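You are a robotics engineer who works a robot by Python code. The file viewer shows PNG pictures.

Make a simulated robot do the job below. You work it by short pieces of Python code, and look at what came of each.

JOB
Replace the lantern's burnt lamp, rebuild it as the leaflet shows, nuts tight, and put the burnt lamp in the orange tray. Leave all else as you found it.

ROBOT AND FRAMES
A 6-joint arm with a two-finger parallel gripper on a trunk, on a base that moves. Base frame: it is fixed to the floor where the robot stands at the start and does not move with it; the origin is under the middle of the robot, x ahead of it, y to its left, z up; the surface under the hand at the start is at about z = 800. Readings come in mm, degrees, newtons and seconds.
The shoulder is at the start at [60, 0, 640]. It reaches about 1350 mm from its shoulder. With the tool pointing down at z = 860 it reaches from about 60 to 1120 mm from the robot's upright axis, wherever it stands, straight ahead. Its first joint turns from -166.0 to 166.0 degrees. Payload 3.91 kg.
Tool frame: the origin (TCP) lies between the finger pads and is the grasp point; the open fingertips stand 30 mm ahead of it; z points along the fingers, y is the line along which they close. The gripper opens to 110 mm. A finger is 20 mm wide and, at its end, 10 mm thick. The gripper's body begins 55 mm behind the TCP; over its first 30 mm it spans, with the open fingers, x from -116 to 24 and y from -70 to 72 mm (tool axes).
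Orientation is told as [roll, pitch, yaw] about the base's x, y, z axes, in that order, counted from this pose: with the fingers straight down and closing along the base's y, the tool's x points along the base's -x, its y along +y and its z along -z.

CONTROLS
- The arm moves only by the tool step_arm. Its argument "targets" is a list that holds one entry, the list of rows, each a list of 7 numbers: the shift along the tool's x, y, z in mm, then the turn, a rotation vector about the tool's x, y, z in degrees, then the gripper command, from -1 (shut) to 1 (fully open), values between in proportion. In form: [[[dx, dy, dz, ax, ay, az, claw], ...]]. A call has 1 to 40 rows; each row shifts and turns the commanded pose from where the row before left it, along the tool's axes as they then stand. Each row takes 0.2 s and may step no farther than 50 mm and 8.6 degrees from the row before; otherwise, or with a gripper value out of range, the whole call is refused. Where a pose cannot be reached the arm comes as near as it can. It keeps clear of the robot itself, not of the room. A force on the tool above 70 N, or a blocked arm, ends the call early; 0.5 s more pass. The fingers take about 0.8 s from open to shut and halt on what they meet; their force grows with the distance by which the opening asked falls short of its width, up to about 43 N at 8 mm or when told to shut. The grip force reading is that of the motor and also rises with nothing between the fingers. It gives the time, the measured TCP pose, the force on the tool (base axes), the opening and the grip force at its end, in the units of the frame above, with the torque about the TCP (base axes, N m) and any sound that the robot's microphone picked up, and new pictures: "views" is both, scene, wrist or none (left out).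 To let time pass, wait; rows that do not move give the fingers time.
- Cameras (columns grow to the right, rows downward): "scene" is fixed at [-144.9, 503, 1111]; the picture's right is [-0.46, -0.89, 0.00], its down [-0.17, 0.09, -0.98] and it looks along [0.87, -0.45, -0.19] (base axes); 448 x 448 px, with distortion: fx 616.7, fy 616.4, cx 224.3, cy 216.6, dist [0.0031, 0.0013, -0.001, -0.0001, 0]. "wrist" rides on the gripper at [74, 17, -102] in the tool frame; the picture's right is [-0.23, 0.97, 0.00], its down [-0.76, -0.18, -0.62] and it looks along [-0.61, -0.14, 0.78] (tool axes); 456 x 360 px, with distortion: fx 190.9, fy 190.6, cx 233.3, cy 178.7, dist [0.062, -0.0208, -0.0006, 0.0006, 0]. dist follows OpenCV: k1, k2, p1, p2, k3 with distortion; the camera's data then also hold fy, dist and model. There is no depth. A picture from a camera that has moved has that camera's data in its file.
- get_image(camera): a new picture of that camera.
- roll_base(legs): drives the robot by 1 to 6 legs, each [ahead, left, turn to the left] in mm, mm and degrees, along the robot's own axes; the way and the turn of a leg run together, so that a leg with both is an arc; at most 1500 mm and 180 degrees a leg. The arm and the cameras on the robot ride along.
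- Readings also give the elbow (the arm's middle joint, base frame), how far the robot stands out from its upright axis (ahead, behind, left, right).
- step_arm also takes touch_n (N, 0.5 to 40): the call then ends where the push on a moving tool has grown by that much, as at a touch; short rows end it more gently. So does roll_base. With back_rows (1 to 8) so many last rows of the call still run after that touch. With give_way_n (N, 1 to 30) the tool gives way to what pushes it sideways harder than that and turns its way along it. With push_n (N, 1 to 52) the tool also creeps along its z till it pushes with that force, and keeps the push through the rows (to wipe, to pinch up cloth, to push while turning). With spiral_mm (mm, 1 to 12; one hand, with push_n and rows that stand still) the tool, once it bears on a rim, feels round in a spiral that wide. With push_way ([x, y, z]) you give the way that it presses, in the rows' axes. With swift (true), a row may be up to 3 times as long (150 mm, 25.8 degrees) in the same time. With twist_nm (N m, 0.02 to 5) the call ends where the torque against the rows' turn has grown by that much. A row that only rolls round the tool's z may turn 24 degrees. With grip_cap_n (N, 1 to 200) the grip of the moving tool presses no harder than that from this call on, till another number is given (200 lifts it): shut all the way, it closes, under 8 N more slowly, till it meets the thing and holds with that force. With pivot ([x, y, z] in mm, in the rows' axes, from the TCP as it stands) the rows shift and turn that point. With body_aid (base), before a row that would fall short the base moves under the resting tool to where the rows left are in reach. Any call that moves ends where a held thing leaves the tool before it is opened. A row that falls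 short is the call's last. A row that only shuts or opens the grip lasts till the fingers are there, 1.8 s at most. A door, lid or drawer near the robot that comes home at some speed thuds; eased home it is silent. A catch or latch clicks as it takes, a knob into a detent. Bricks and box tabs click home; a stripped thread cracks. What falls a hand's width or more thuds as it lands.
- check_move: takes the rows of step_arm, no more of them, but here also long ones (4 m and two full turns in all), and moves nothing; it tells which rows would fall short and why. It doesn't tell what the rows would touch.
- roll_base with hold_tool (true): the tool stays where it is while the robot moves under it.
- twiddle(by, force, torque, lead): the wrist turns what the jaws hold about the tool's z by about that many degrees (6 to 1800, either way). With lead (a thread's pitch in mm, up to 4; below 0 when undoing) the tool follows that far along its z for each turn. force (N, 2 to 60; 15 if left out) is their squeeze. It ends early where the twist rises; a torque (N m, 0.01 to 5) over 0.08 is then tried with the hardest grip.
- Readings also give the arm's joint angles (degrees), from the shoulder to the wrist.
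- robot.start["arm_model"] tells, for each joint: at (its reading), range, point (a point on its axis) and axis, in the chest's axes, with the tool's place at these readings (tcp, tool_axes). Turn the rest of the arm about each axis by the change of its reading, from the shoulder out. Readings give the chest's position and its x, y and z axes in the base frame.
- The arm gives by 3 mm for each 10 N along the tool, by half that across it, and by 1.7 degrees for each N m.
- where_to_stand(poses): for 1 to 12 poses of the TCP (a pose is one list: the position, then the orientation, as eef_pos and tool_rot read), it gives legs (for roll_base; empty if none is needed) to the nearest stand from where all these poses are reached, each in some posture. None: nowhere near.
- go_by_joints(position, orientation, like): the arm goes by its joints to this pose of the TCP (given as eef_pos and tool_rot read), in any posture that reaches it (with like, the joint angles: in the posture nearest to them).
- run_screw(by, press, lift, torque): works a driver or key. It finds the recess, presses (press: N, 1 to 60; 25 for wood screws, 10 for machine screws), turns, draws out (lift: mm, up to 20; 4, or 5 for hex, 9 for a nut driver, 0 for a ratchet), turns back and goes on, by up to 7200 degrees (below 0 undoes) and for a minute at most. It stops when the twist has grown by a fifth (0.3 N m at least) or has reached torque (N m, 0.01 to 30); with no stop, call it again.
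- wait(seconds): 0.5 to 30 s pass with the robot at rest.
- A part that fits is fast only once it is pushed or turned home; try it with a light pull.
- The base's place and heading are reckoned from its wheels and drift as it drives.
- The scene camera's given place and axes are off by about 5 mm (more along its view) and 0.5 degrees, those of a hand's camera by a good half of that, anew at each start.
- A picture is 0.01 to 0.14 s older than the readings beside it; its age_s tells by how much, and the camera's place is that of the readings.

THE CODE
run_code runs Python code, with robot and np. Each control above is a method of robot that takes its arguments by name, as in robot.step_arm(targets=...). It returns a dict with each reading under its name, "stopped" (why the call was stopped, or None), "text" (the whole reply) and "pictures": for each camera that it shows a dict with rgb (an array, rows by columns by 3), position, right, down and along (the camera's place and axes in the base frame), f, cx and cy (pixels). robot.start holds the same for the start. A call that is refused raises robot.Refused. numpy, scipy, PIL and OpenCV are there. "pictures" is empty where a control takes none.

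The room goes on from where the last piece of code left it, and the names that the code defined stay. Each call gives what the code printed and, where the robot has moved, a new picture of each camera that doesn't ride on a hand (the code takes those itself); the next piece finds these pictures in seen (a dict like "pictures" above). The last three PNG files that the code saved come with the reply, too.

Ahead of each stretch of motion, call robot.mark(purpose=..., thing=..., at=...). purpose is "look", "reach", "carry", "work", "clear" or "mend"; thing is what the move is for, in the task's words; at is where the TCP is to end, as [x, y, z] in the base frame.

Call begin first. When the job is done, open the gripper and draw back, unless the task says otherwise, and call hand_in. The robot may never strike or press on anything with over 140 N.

Request:
begin()

```text
The code runs in /workdir/runs/start0.
clock: 0.0
eef_pos: [576.1, -115.3, 999.2]
tool_rot: [0.1, 0.0, 0.0]
contact_force: [0.3, 0.1, -0.6]
torque: [0.05, -0.01, 0.02]
finger_gap: 109.8
gripper_force: 0.1
joint angles: [12.6, -6.6, 0.0, 104.4, 0.0, 82.1, -12.6]
elbow: [37.9, 3.1, 1232.8]
robot x, y, heading: [-5.2, -0.5, 0.1]
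stands out: [696.0, 305.0, 305.0, 305.0]
chest position: [62.3, -1.0, 638.2]
chest axes: [[1.0, 0.0, -0.0024], [0.0, 1.0, 0.0003], [0.0024, -0.0003, 1.0]]
at 0 s; pictures: scene
```

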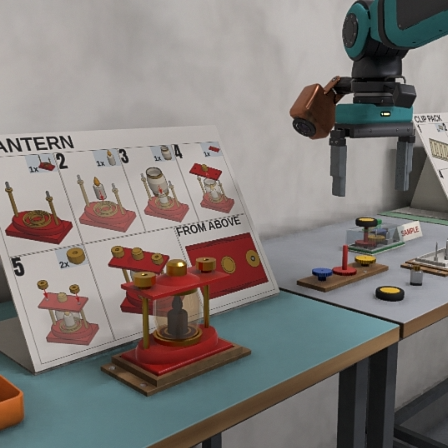

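```python
from PIL import Image
import cv2
print(robot.start.keys())
print(robot.start['text'])
print(robot.start['arm_model'])
def save(p,name,scale=2,crop=None):
    im=Image.fromarray(p['rgb'])
    if crop: im=im.crop(crop)
    im=im.resize((int(im.width*scale),int(im.height*scale)),Image.LANCZOS); im.save(name)
s=robot.get_image(camera='scene'); w=robot.get_image(camera='wrist')
S0=s['pictures']['scene']; W0=w['pictures']['wrist']
print({k:v for k,v in S0.items() if k!='rgb'});print({k:v for k,v in W0.items() if k!='rgb'})
save(S0,'s.png',2.5); save(W0,'w.png',2.5); save(S0,'leaf.png',4.5,(0,120,290,400))
```

```text
dict_keys(['stopped', 'text', 'clock', 'eef_pos', 'tool_rot', 'contact_force', 'torque', 'finger_gap', 'gripper_force', 'joint angles', 'elbow', 'robot x, y, heading', 'stands out', 'chest position', 'chest axes', 'pictures', 'arm_model'])
clock: 0.0
eef_pos: [576.1, -115.3, 999.2]
tool_rot: [0.1, 0.0, 0.0]
contact_force: [0.3, 0.1, -0.6]
torque: [0.05, -0.01, 0.02]
finger_gap: 109.8
gripper_force: 0.1
joint angles: [12.6, -6.6, 0.0, 104.4, 0.0, 82.1, -12.6]
elbow: [37.9, 3.1, 1232.8]
robot x, y, heading: [-5.2, -0.5, 0.1]
stands out: [696.0, 305.0, 305.0, 305.0]
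chest position: [62.3, -1.0, 638.2]
chest axes: [[1.0, 0.0, -0.0024], [0.0, 1.0, 0.0003], [0.0024, -0.0003, 1.0]]
{'at': [12.6, -6.59, 0.0, 104.42, 0.03, 82.07, -12.59], 'range': [[-164.0, 164.0], [-84.0, 118.0], [0.0, 0.0], [2.0, 147.0], [-164.0, 164.0], [-115.0, 115.0], [-172.0, 172.0]], 'point': [[-1.2, 0.2, -149.3], [-1.6, 0.2, 0.7], [-21.9, 4.7, 177.3], [-24.6, 5.2, 594.8], [150.8, -34.0, 617.2], [510.6, -114.4, 567.4], [510.9, -114.4, 497.4]], 'axis': [[0.0024, -0.0003, -1.0], [0.2182, 0.9759, 0.0002], [0.0, 0.0, 0.0], [0.2182, 0.9759, 0.0002], [0.9671, -0.2162, -0.1338], [0.2183, 0.9759, 0.0007], [0.0043, -0.0003, -1.0]], 'slides': [False, False, False, False, False, False, False], 'tcp': [511.5, -114.5, 362.4], 'tool_axes': [[-1.0, 0.0002, -0.0043], [0.0002, 1.0, -0.0003], [0.0043, -0.0003, -1.0]]}
{'position': array([-144.9,  503. , 1111. ]), 'right': array([-0.4561, -0.8899,  0.    ]), 'down': array([-0.171 ,  0.0876, -0.9814]), 'along': array([ 0.8733, -0.4476, -0.1921]), 'f': 616.7, 'cx': 224.3, 'cy': 216.6, 'fy': 616.4, 'dist': array([ 0.0031,  0.0013, -0.001 , -0.0001,  0.    ]), 'model': 'radial', 'age_s': 0.026}
{'position': array([ 503.1,  -96.3, 1102. ]), 'right': array([0.2273, 0.9738, 0.0016]), 'down': array([ 0.7616, -0.1789,  0.6228]), 'along': array([ 0.6068, -0.1403, -0.7823]), 'f': 190.9, 'cx': 233.3, 'cy': 178.7, 'fy': 190.6, 'dist': array([ 0.062 , -0.0208, -0.0006,  0.0006,  0.    ]), 'model': 'radial', 'age_s': 0.043}
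at 0 s; pictures: s.png, w.png, leaf.png
```

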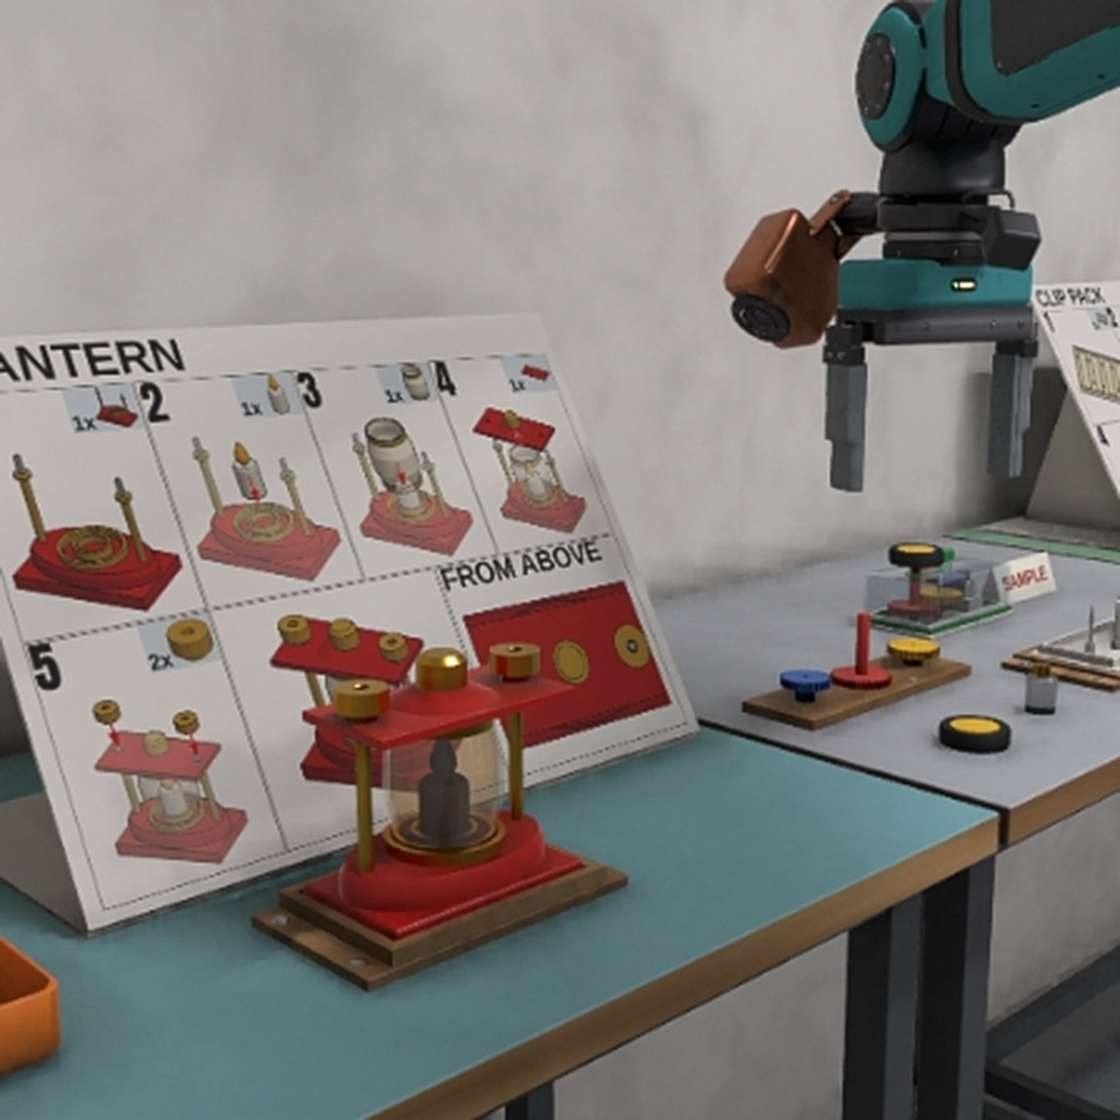

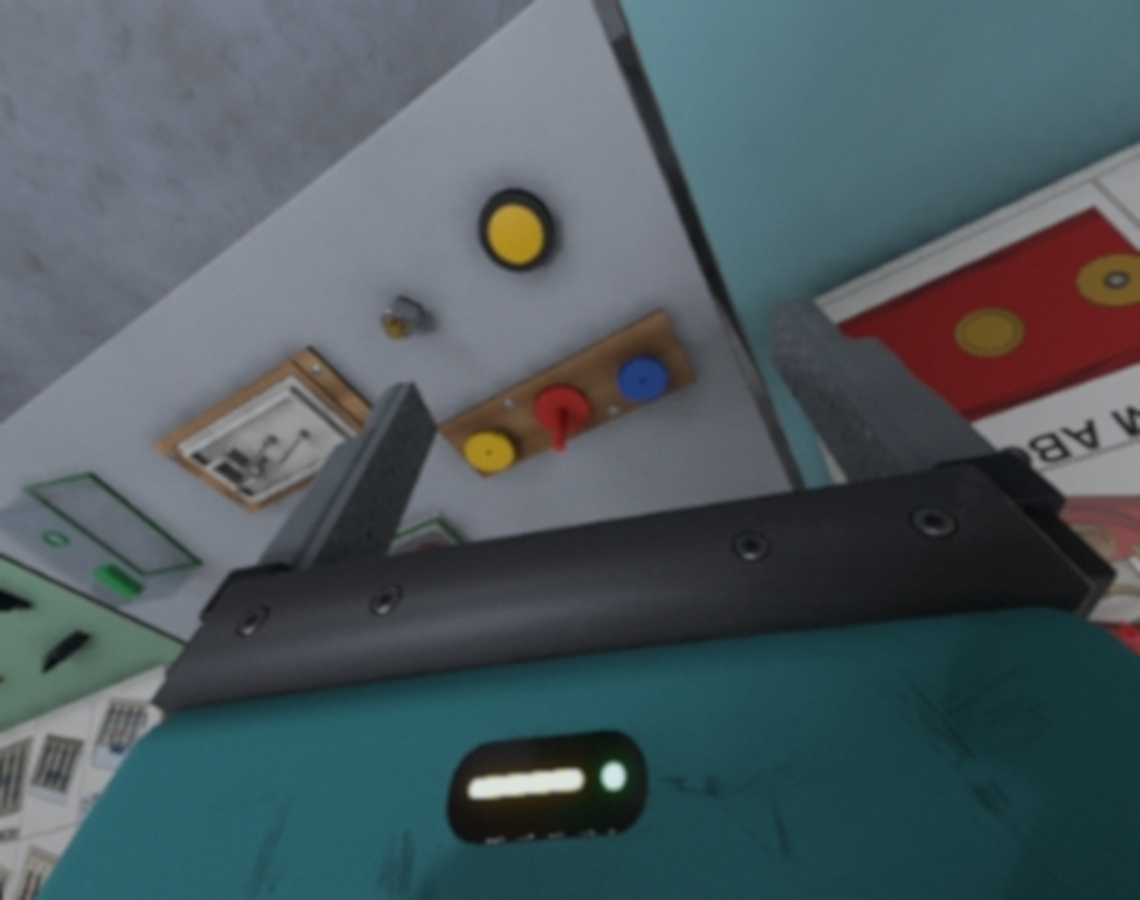

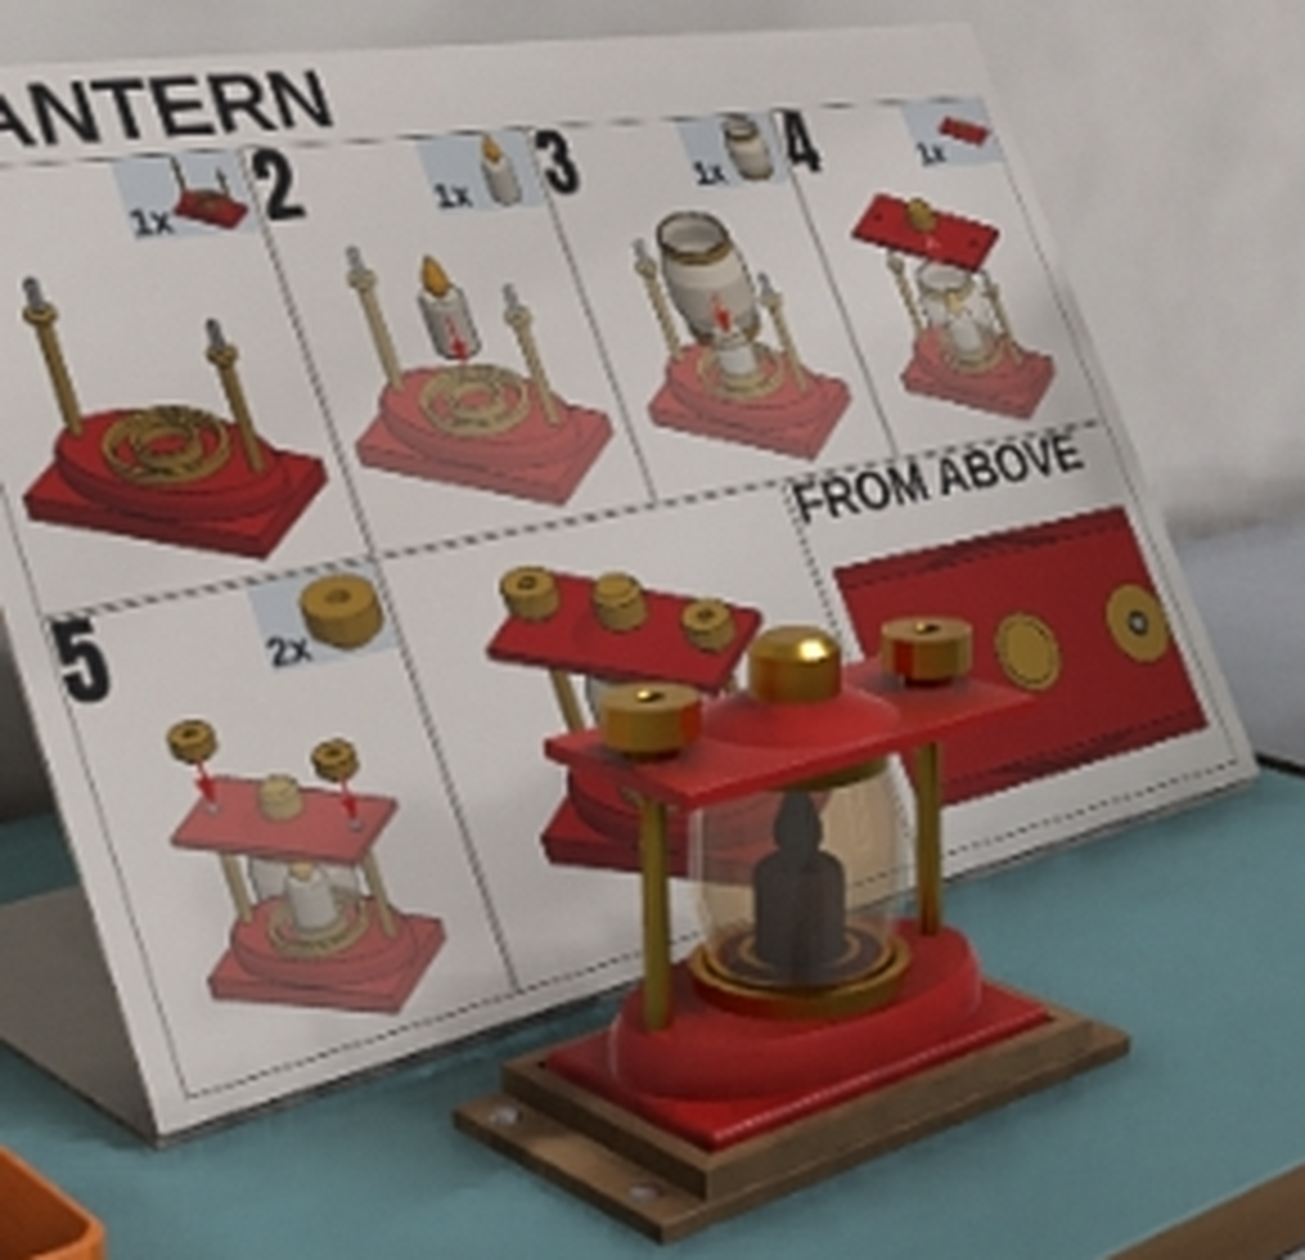

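```python
from scipy.spatial.transform import Rotation as Rot
def ray(p,u,v):
    K=np.array([[p['f'],0,p['cx']],[0,p['fy'],p['cy']],[0,0,1]])
    x,y=cv2.undistortPoints(np.array([[[u,v]]],float),K,np.array(p['dist']))[0,0]
    d=np.array(p['right'])*x+np.array(p['down'])*y+np.array(p['along'])
    return np.array(p['position'],float),d/np.linalg.norm(d)
def onz(p,u,v,z):
    o,d=ray(p,u,v); return o+d*(z-o[2])/d[2]
def proj(p,P):
    P=np.atleast_2d(np.array(P,float))-p['position']
    c=np.stack([P@p['right'],P@p['down'],P@p['along']],1)
    K=np.array([[p['f'],0,p['cx']],[0,p['fy'],p['cy']],[0,0,1]])
    return cv2.projectPoints(c,np.zeros(3),np.zeros(3),K,np.array(p['dist']))[0][:,0]
def tri(obs):
    A=np.zeros((3,3));b=np.zeros(3);rs=[]
    for p,u,v in obs:
        o,d=ray(p,u,v);M=np.eye(3)-np.outer(d,d);A+=M;b+=M@o;rs.append((o,M))
    P=np.linalg.solve(A,b); return P,[round(float(np.linalg.norm(M@(P-o))),1) for o,M in rs]
np.set_printoptions(precision=1,suppress=True)
def px(x,y,s,ox=0,oy=0): return (ox+(x+.5)/s-.5, oy+(y+.5)/s-.5)
for n,(x,y) in dict(b1=(370,990),b2=(628,882),b3=(252,925),leafL=(88,937),leafR=(699,735),tcorner=(1000,815),tedge=(362,1118),tray=(55,1055),wheel=(975,742),seam=(700,720)).items():
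    print(n,onz(S0,*px(x,y,2.5),800))
print(tri([(S0,*px(974,725,2.5)),(W0,*px(516,234,2.5))]))
print(tri([(S0,*px(805,678,2.5)),(W0,*px(643,379,2.5))]))
print(tri([(S0,*px(913,646,2.5)),(W0,*px(489,452,2.5))]))
print(tri([(S0,*px(699,735,2.5)),(W0,*px(812,298,2.5))]))
for z in (900,910,920,930,940):
    print(z,[onz(S0,*px(x,y,4.5,0,120),z) for x,y in [(650,697),(927,629),(795,640)]])
```

```text
b1 [428.5 300.  800. ]
b2 [476.1 147.8 800. ]
b3 [513.  326.7 800. ]
leafL [534.8 396.5 800. ]
leafR [656.3  -6.6 800. ]
tcorner [461.3 -79.4 800. ]
tedge [338.2 336.3 800. ]
tray [434.3 427.4 800. ]
wheel [ 564.7 -154.2  800. ]
seam [682.7 -24.  800. ]
(array([ 567.2, -152.3,  811. ]), [1.9, 1.9])
(array([669.3, -95.9, 823.7]), [2.0, 2.0])
(array([ 706.7, -218.7,  821.7]), [2.1, 2.1])
(array([640.9,   9.6, 810.9]), [6.5, 6.5])
900 [array([535.3, 262.9, 900. ]), array([564.7, 166.9, 900. ]), array([571.1, 205.9, 900. ])]
910 [array([503.1, 274.3, 910. ]), array([531.1, 182.8, 910. ]), array([537.1, 220. , 910. ])]
920 [array([470.8, 285.6, 920. ]), array([497.5, 198.7, 920. ]), array([503.2, 234.1, 920. ])]
930 [array([438.6, 297. , 930. ]), array([463.8, 214.7, 930. ]), array([469.3, 248.2, 930. ])]
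940 [array([406.4, 308.4, 940. ]), array([430.2, 230.6, 940. ]), array([435.3, 262.3, 940. ])]
at 0 s; pictures: none, as the robot has not moved
```

```python
def onplane(p,u,v,P0,n):
    o,d=ray(p,u,v); return o+d*((np.array(P0)-o)@n)/(d@n)
LL=onz(S0,*px(88,937,2.5),800);LR=onz(S0,*px(699,735,2.5),800)
e=(LL-LR)/np.linalg.norm(LL-LR); print(e*100,np.degrees(np.arctan2(e[1],e[0]))-90)
TR=onplane(S0,*px(540,313,2.5),LR,e); print(TR,TR-LR)
R0=np.diag([-1.,1,-1])
def Rof(rpy): return Rot.from_euler('xyz',rpy,degrees=True).as_matrix()@R0
last=robot.start
def show(r):
    print('t',r['clock'],'pos',r['eef_pos'],'rot',r['tool_rot'],'F',r['contact_force'],'T',r['torque'],'gap',r['finger_gap'],'gf',r['gripper_force'],'stop',r['stopped'])
def claw(gap): return float(np.clip(gap/110*2-1,-1,1))
from scipy.interpolate import splprep, splev
def smooth_path(pts,rad=25):
    pts=[np.array(p,float) for p in pts]
    out=[pts[0]]
    for i in range(1,len(pts)-1):
        a,b,c=pts[i-1],pts[i],pts[i+1]
        la,lc=np.linalg.norm(a-b),np.linalg.norm(c-b)
        r=rad[i-1] if hasattr(rad,'__len__') else rad
        ra=min(r,la*(1 if i==1 else .5));rc=min(r,lc*(1 if i==len(pts)-2 else .5))
        p0=b+(a-b)/max(la,1e-9)*ra;p2=b+(c-b)/max(lc,1e-9)*rc
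        for t in np.linspace(0,1,15): out.append((1-t)**2*p0+2*t*(1-t)*b+t*t*p2)
    out.append(pts[-1]); out=np.array(out)
    s=np.r_[0,np.cumsum(np.linalg.norm(np.diff(out,axis=0),axis=1))]
    return out,s
def plan(pts,rpy,g0,g1=None,speed=35,rad=25,start=None,rwin=(0,1),gwin=(0,1),nmin=2):
    p0=np.array(last['eef_pos'],float) if start is None else np.array(start[0],float)
    Ra=Rof(last['tool_rot']) if start is None else Rof(start[1])
    Rb=Rof(rpy); rv=Rot.from_matrix(Ra.T@Rb).as_rotvec()
    path,s=smooth_path([p0]+list(pts),rad)
    if g1 is None: g1=g0
    n=int(max(nmin,np.ceil(s[-1]*1.3/speed),np.ceil(np.degrees(np.linalg.norm(rv))*1.3/8/(rwin[1]-rwin[0]))))
    t=np.arange(1,n+1)/n
    a=.22; f=np.where(t<a,t*t/(2*a),np.where(t>1-a,(1-a)-(1-t)**2/(2*a),t-a/2))/(1-a)
    rows=[];P=p0;R=Ra
    for k in f:
        Q=np.array([np.interp(k*s[-1],s,path[:,i]) for i in range(3)])
        kr=np.clip((k-rwin[0])/(rwin[1]-rwin[0]),0,1);kg=np.clip((k-gwin[0])/(gwin[1]-gwin[0]),0,1)
        Rn=Ra@Rot.from_rotvec(rv*kr).as_matrix()
        rows.append([*map(float,R.T@(Q-P)),*map(float,np.degrees(Rot.from_matrix(R.T@Rn).as_rotvec())),float(g0+(g1-g0)*kg)])
        P,R=Q,Rn
    return rows
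def run(rows,**kw):
    global last
    last=robot.step_arm(targets=[rows],**kw); show(last); return last
def pics():
    s=robot.get_image(camera='scene')['pictures']['scene']; w=robot.get_image(camera='wrist')['pictures']['wrist']; return s,w
rows=plan([(470,285,1005)],(0,0,17),1)
print(len(rows)); print(robot.check_move(targets=[rows])['text'])
```

```text
[-28.9  95.7   0. ] 16.771692018912816
[ 798.    36.1 1062.9] [141.7  42.7 262.9]
16
every row is in reach
at 0 s; pictures: scene
```

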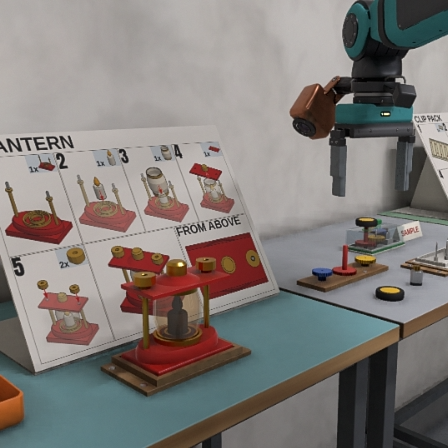

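```python
robot.mark(purpose='reach',thing='left nut of the lantern',at=[480,282,935])
run(rows)
S1,W1=pics(); save(W1,'w.png',3)
```

```text
t 4.8 pos [469.1, 285.7, 1003.5] rot [-0.1, 0.3, 16.9] F [0.6, 0.4, -0.2] T [0.04, 0.04, 0.01] gap 109.8 gf 0.0 stop None
at 5 s; pictures: scene, w.png
```

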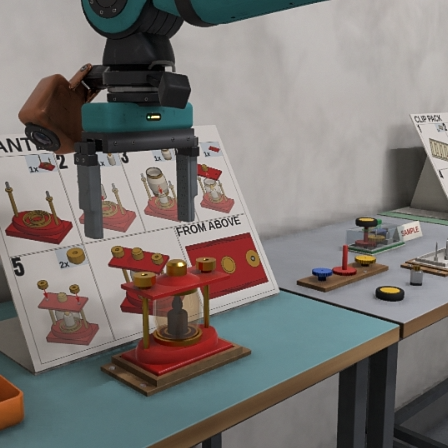

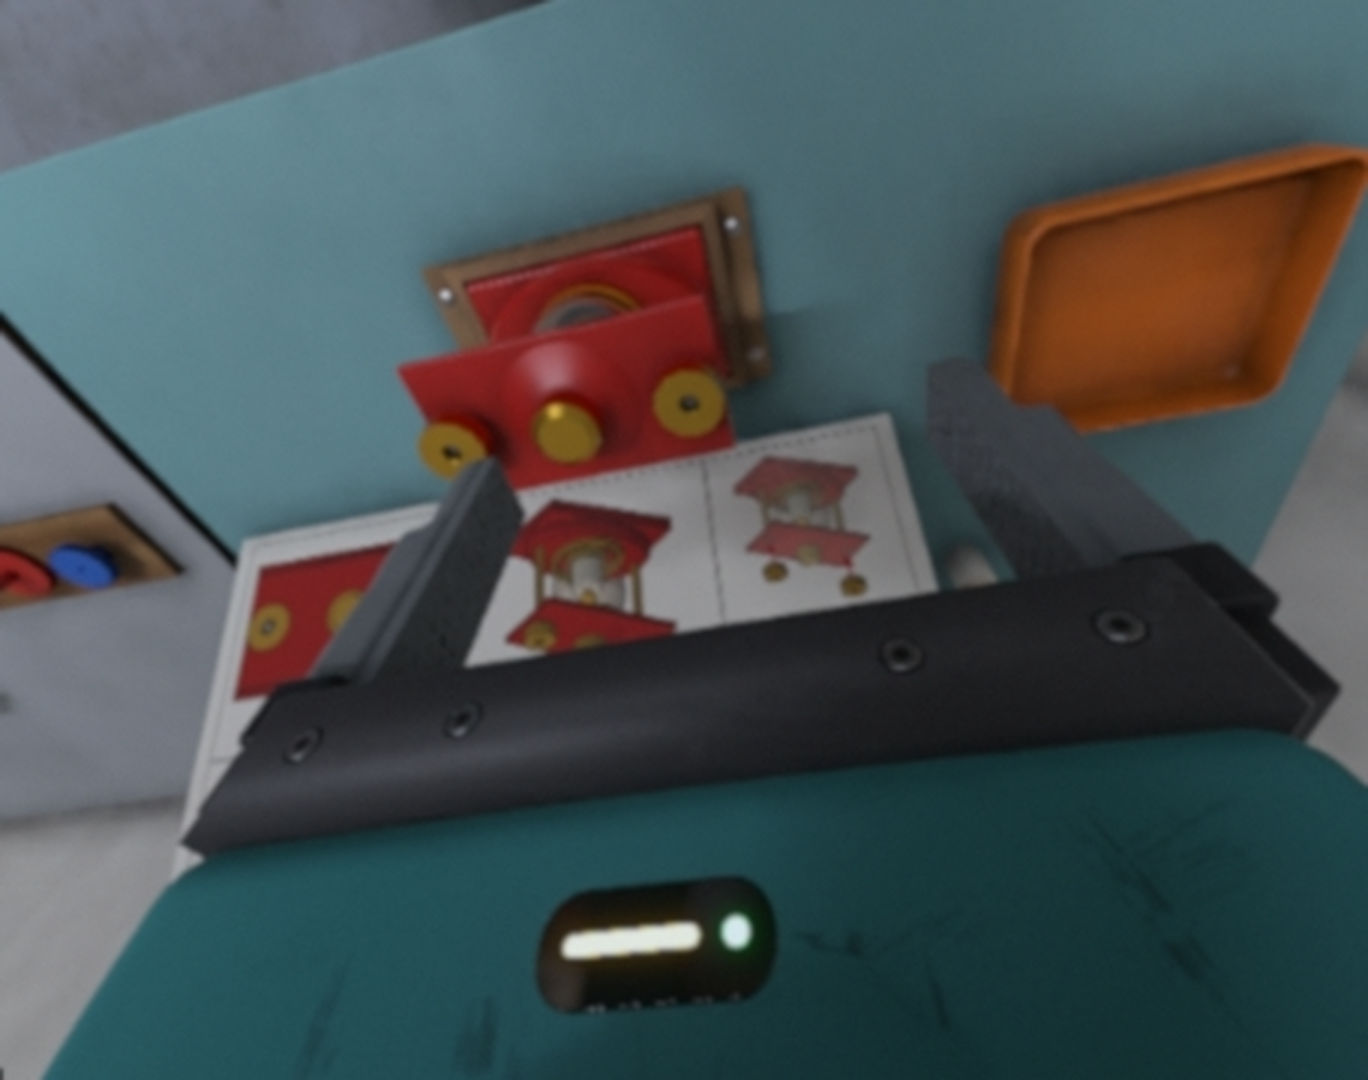

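```python
def avg(cam,n=6):
    ps=[robot.get_image(camera=cam)['pictures'][cam] for _ in range(n)]
    p=dict(ps[-1]); p['rgb']=np.mean([q['rgb'] for q in ps],0).round().astype(np.uint8); return p
def pics(n=6): return avg('scene',n),avg('wrist',n)
S1,W1=pics()
print({k:v for k,v in W1.items() if k!='rgb'})
save(W1,'w.png',8,(120,50,270,180)); save(S1,'s.png',8,(100,250,260,400)); save(S1,'s2.png',6,(10,50,220,260))
print('white',onz(W1,*px(965,560,3),800))
for q in [(1015,215),(1365,150),(1280,400),(1000,400)]: print('tray',onz(W1,*px(*q,3),830))
for q in [(742,187),(423,270),(773,372),(889,413),(243,540),(0,175),(550,0),(1368,330),(1255,565)]: print(q,onz(W1,*px(*q,3),800))
```

```text
{'position': array([ 394.7,  282.2, 1108. ]), 'right': array([-0.1,  1. , -0. ]), 'down': array([0.8, 0.1, 0.6]), 'along': array([ 0.6,  0. , -0.8]), 'f': 190.9, 'cx': 233.3, 'cy': 178.7, 'fy': 190.6, 'dist': array([ 0.1, -0. , -0. ,  0. ,  0. ]), 'model': 'radial', 'age_s': 0.014}
white [645.1 483.1 800. ]
tray [433.  415.8 830. ]
tray [403.7 541.4 830. ]
tray [506.2 579.6 830. ]
tray [514.  442.8 830. ]
(742, 187) [433.3 302.6 800. ]
(423, 270) [479.7 149.6 800. ]
(773, 372) [518.2 329.8 800. ]
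(889, 413) [538.4 400.4 800. ]
(243, 540) [662.2  -8.6 800. ]
(0, 175) [454.8 -27.8 800. ]
(550, 0) [378.6 221.8 800. ]
(1368, 330) [478.6 629.5 800. ]
(1255, 565) [635.4 676.9 800. ]
at 5 s; pictures: w.png, s.png, s2.png
```

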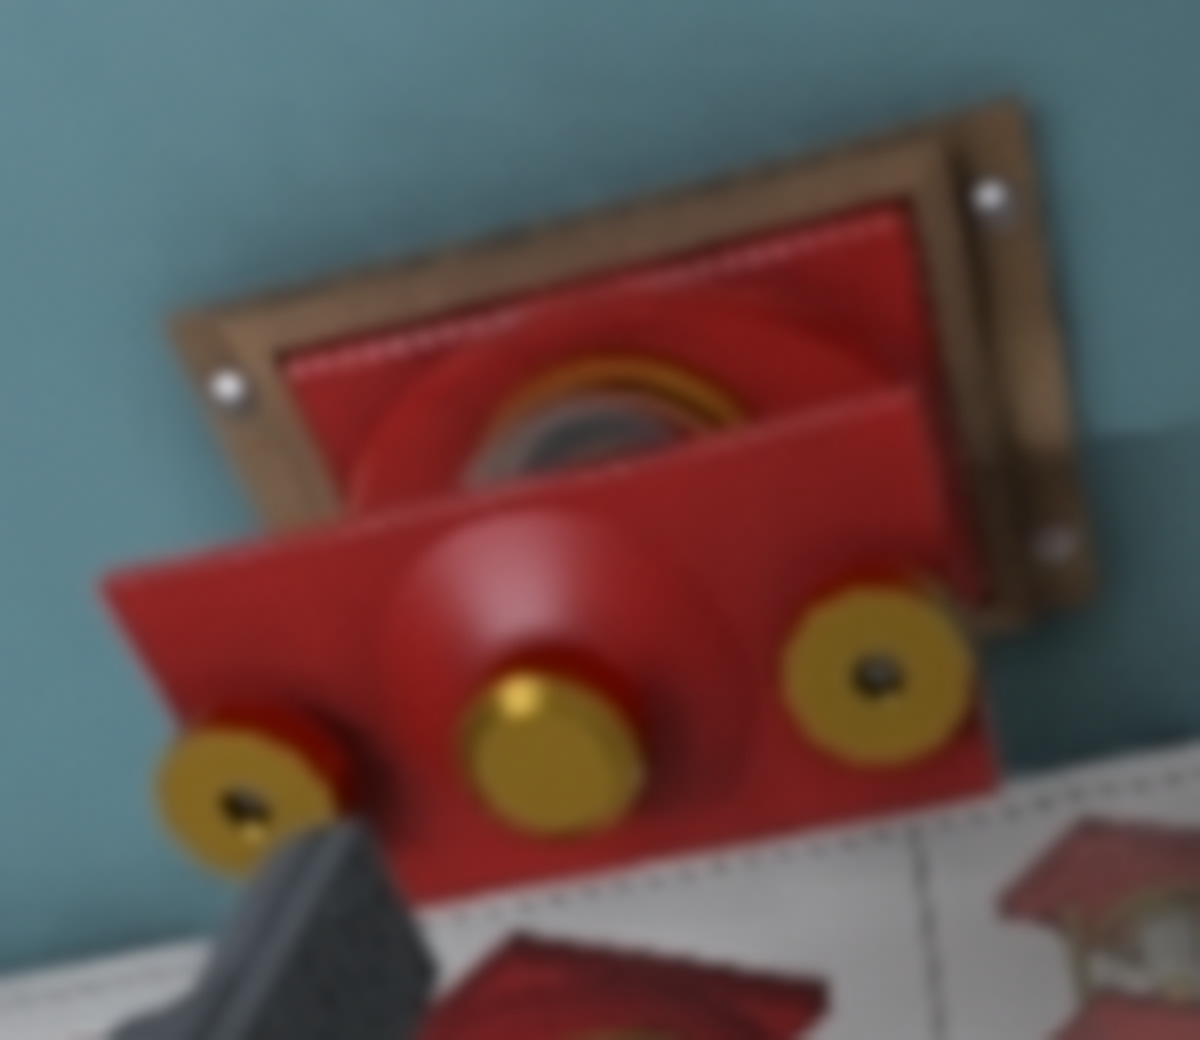

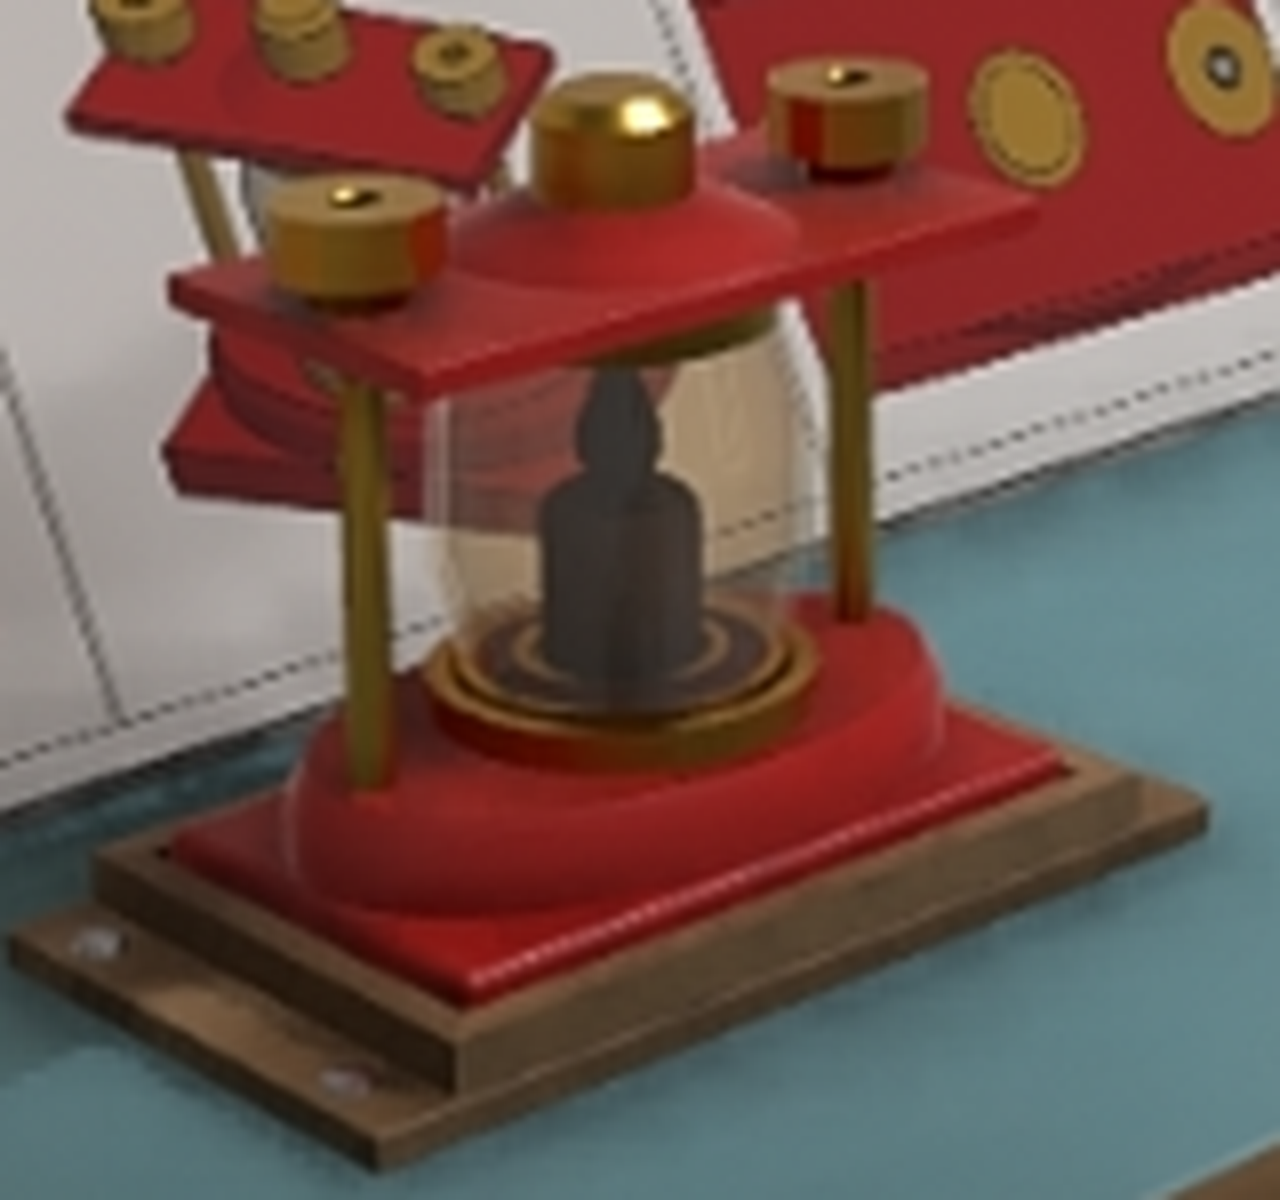

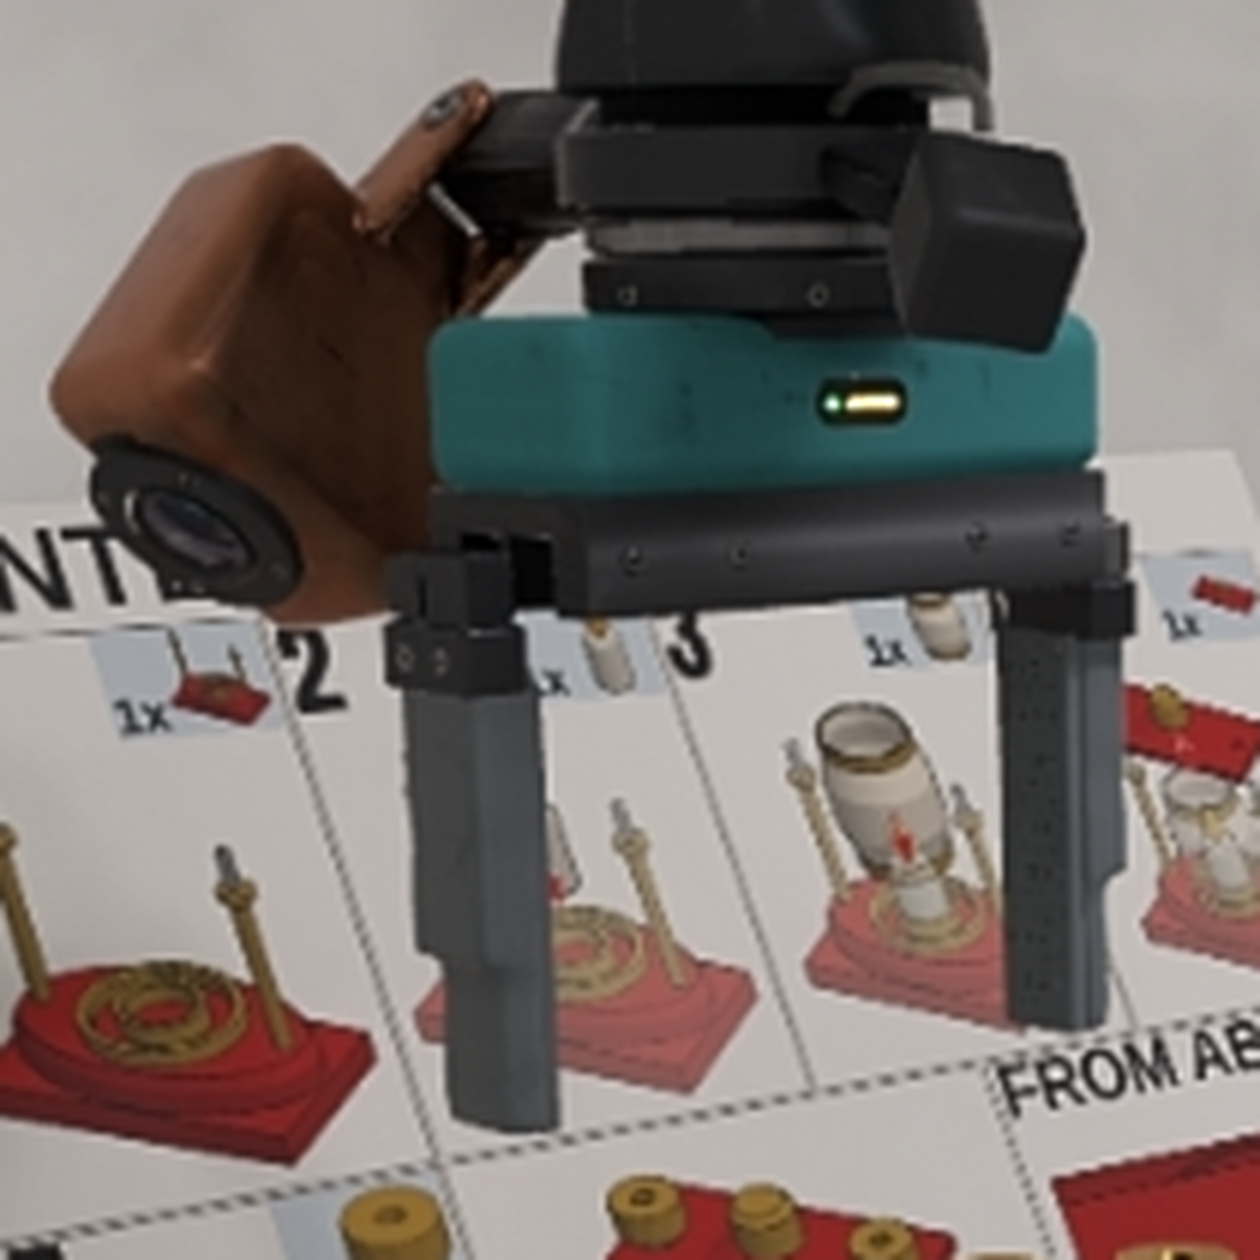

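```python
sp=lambda x,y:(S1,*px(x,y,8,100,250)); wp=lambda x,y:(W1,*px(x,y,8,120,50))
M1={'nutL':((355,197),(878,676)),'nutR':((848,75),(246,805)),'knob':((613,92),(551,762)),'lidFL':((422,372),(917,384)),'lidFR':((1040,198),(98,583)),'lidBL':((167,277),(1003,788)),
 'scrFL':((347,1080),(992,200)),'scrBL':((98,942),(1054,545)),'redFL':((472,980),(900,215)),'redFR':((1057,752),(288,372)),'bFL':((378,1140),(1022,98)),'bFR':((1212,803),(165,320)),'bBL':((8,932),(1100,598))}
for n,(a,b) in M1.items(): print(n,*tri([sp(*a),wp(*b)]))
def toolpt(q,r=None):
    r=r or last
    return np.array(r['eef_pos'])+np.array(q,float)@Rof(r['tool_rot']).T
from PIL import ImageDraw
def over(p,name,scale,crop,pts=(),lines=()):
    im=Image.fromarray(p['rgb']).crop(crop); im=im.resize((int(im.width*scale),int(im.height*scale)),Image.LANCZOS); d=ImageDraw.Draw(im)
    f=lambda P:[((u-crop[0]+.5)*scale-.5,(v-crop[1]+.5)*scale-.5) for u,v in proj(p,P)]
    if len(pts):
        for x,y in f(pts): d.ellipse((x-3,y-3,x+3,y+3),outline=(0,255,0))
    for L in lines: d.line(f(L),fill=(0,255,0),width=1)
    im.save(name)
def circ(c,r): 
    a=np.linspace(0,2*np.pi,49); return np.array(c,float)+np.stack([r*np.cos(a),r*np.sin(a),0*a],1)
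def tips(r=None):
    r=r or last
    g=r['finger_gap']/2
    return [toolpt([[-10,s*g,30],[10,s*g,30],[10,s*(g+10),30],[-10,s*(g+10),30],[-10,s*g,30],[-10,s*g,0],[10,s*g,0],[10,s*g,30]],r) for s in(1,-1)]
R1=last
over(S1,'s.png',8,(70,130,220,260),lines=tips()); over(W1,'w.png',5,(110,90,380,240),lines=tips())
```

```text
nutL [484.3 282.3 916.6] [1.3, 1.3]
nutR [511.  193.9 916.5] [1.4, 1.4]
knob [496.9 238.6 923. ] [1.7, 1.7]
lidFL [451.4 285.2 901.3] [1.3, 1.3]
lidFR [486.7 173.7 900.6] [1.4, 1.4]
lidBL [508.3 302.4 901.4] [1.4, 1.4]
scrFL [447.6 298.9 804.1] [0.5, 0.5]
scrBL [506.7 316.6 803.8] [1.6, 1.6]
redFL [448.5 281.7 814.5] [1.8, 1.8]
redFR [482.3 173.2 813.9] [1.6, 1.6]
bFL [432.  301.3 803. ] [1.6, 1.6]
bFR [478.6 148.1 801.9] [1.7, 1.7]
bBL [517.  327.3 803.5] [1.9, 1.9]
at 5 s; pictures: s.png, w.png
```

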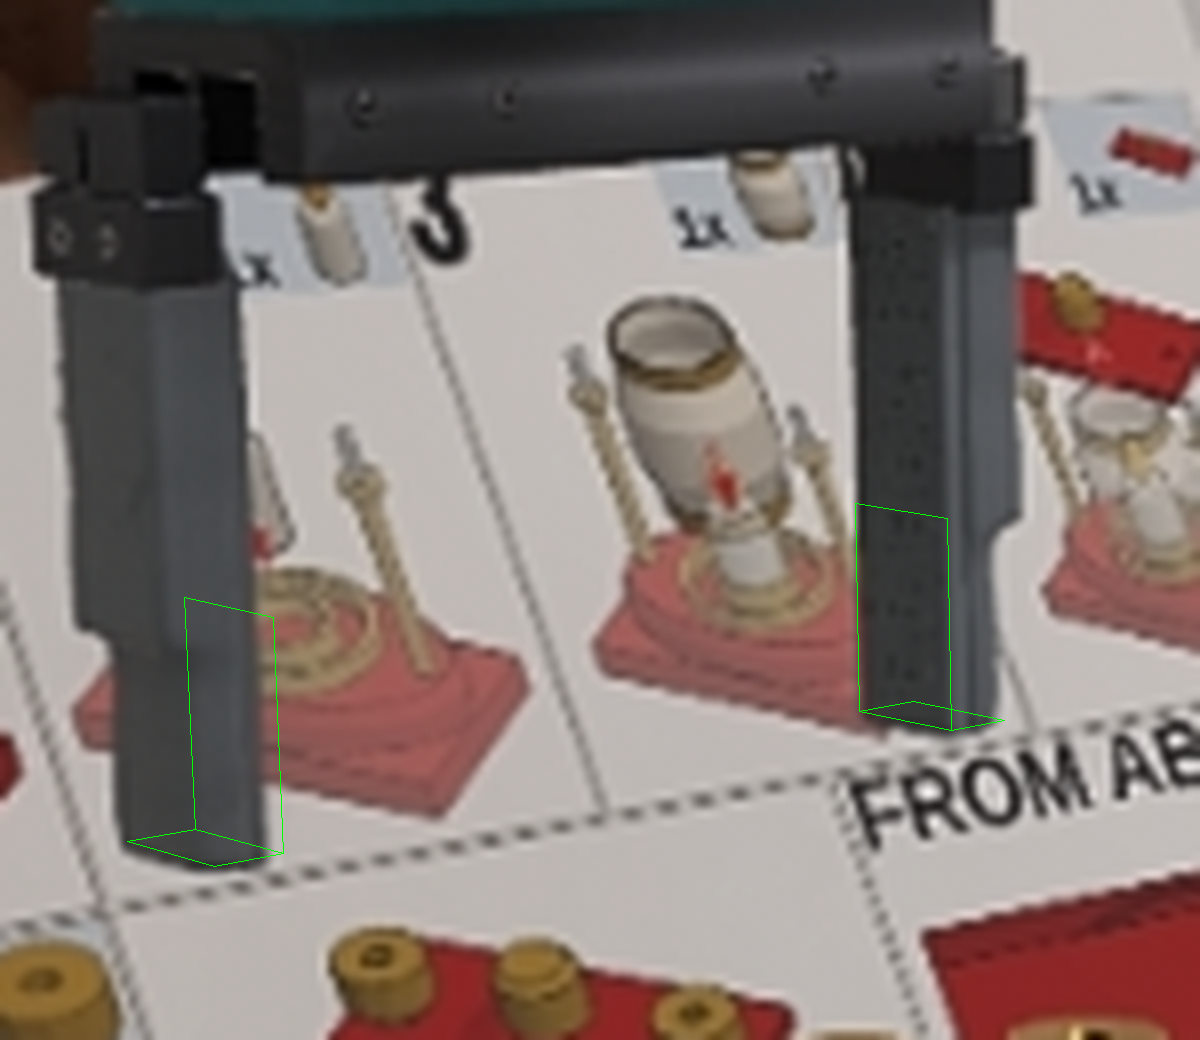

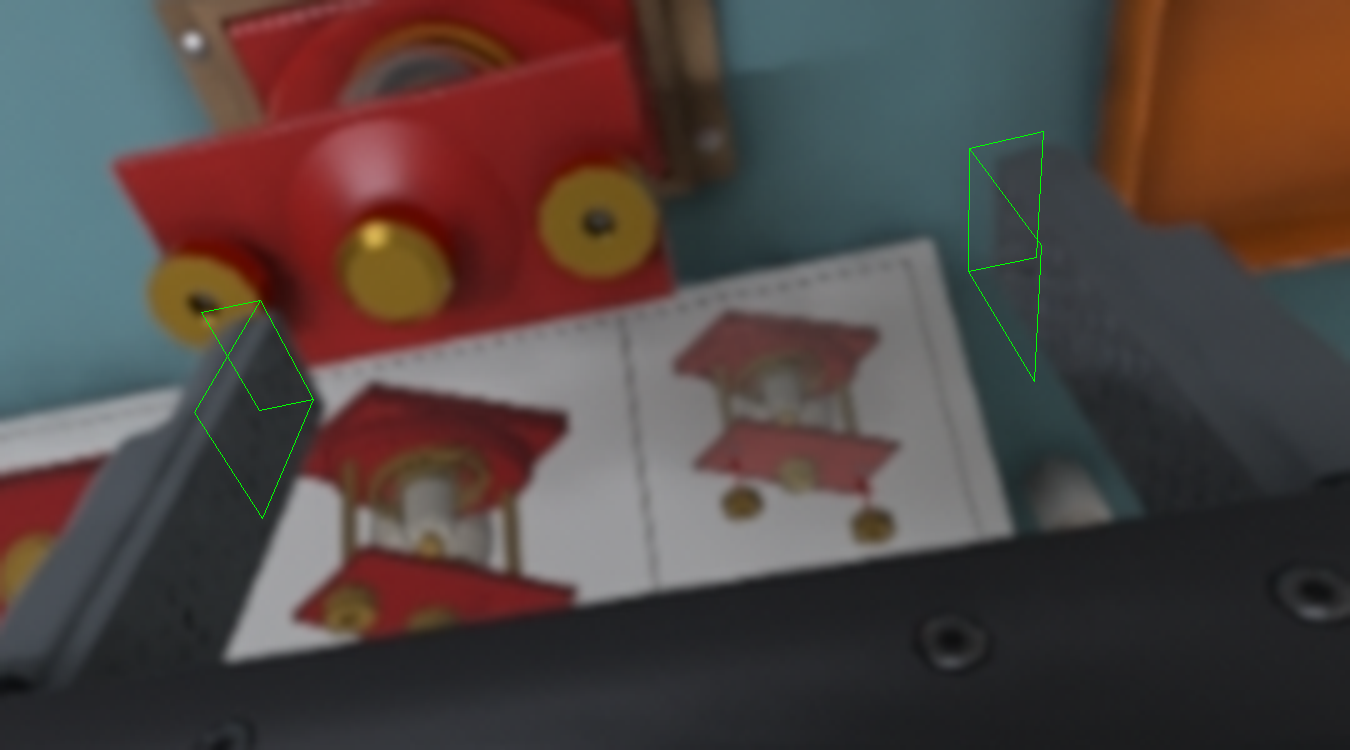

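```python
np.set_printoptions(precision=2,suppress=True)
for W,r in((W0,robot.start),(W1,R1)):
    R=Rof(r['tool_rot']); print(R.T@(W['position']-np.array(r['eef_pos'])),100*R.T@W['right'],100*R.T@W['down'],100*R.T@W['along'])
def enh(p,lo=0,hi=160):
    q=dict(p); q['rgb']=np.clip((p['rgb'].astype(float)-lo)*255/(hi-lo),0,255).astype(np.uint8); return q
a=Image.fromarray(enh(W1)['rgb']).crop((125,140,185,200)).resize((720,720),Image.BICUBIC)
b=Image.fromarray(enh(W1)['rgb']).crop((295,105,355,165)).resize((720,720),Image.BICUBIC)
c=Image.fromarray(enh(W0)['rgb']).crop((125,140,185,200)).resize((720,720),Image.BICUBIC)
d=Image.fromarray(enh(W0)['rgb']).crop((295,105,355,165)).resize((720,720),Image.BICUBIC)
im=Image.new('RGB',(1440,1440));im.paste(a,(0,0));im.paste(b,(720,0));im.paste(c,(0,720));im.paste(d,(720,720));im.save('w.png')
over(S0,'s.png',10,(315,110,425,210),lines=tips(robot.start))
```

```text
[  73.     19.18 -102.77] [-22.73  97.38   0.01] [-76.16 -17.78 -62.31] [-60.68 -14.17  78.21]
[  72.75   18.1  -104.15] [-22.45  97.45   0.01] [-76.15 -17.53 -62.39] [-60.79 -14.02  78.15]
at 5 s; pictures: w.png, s.png
```

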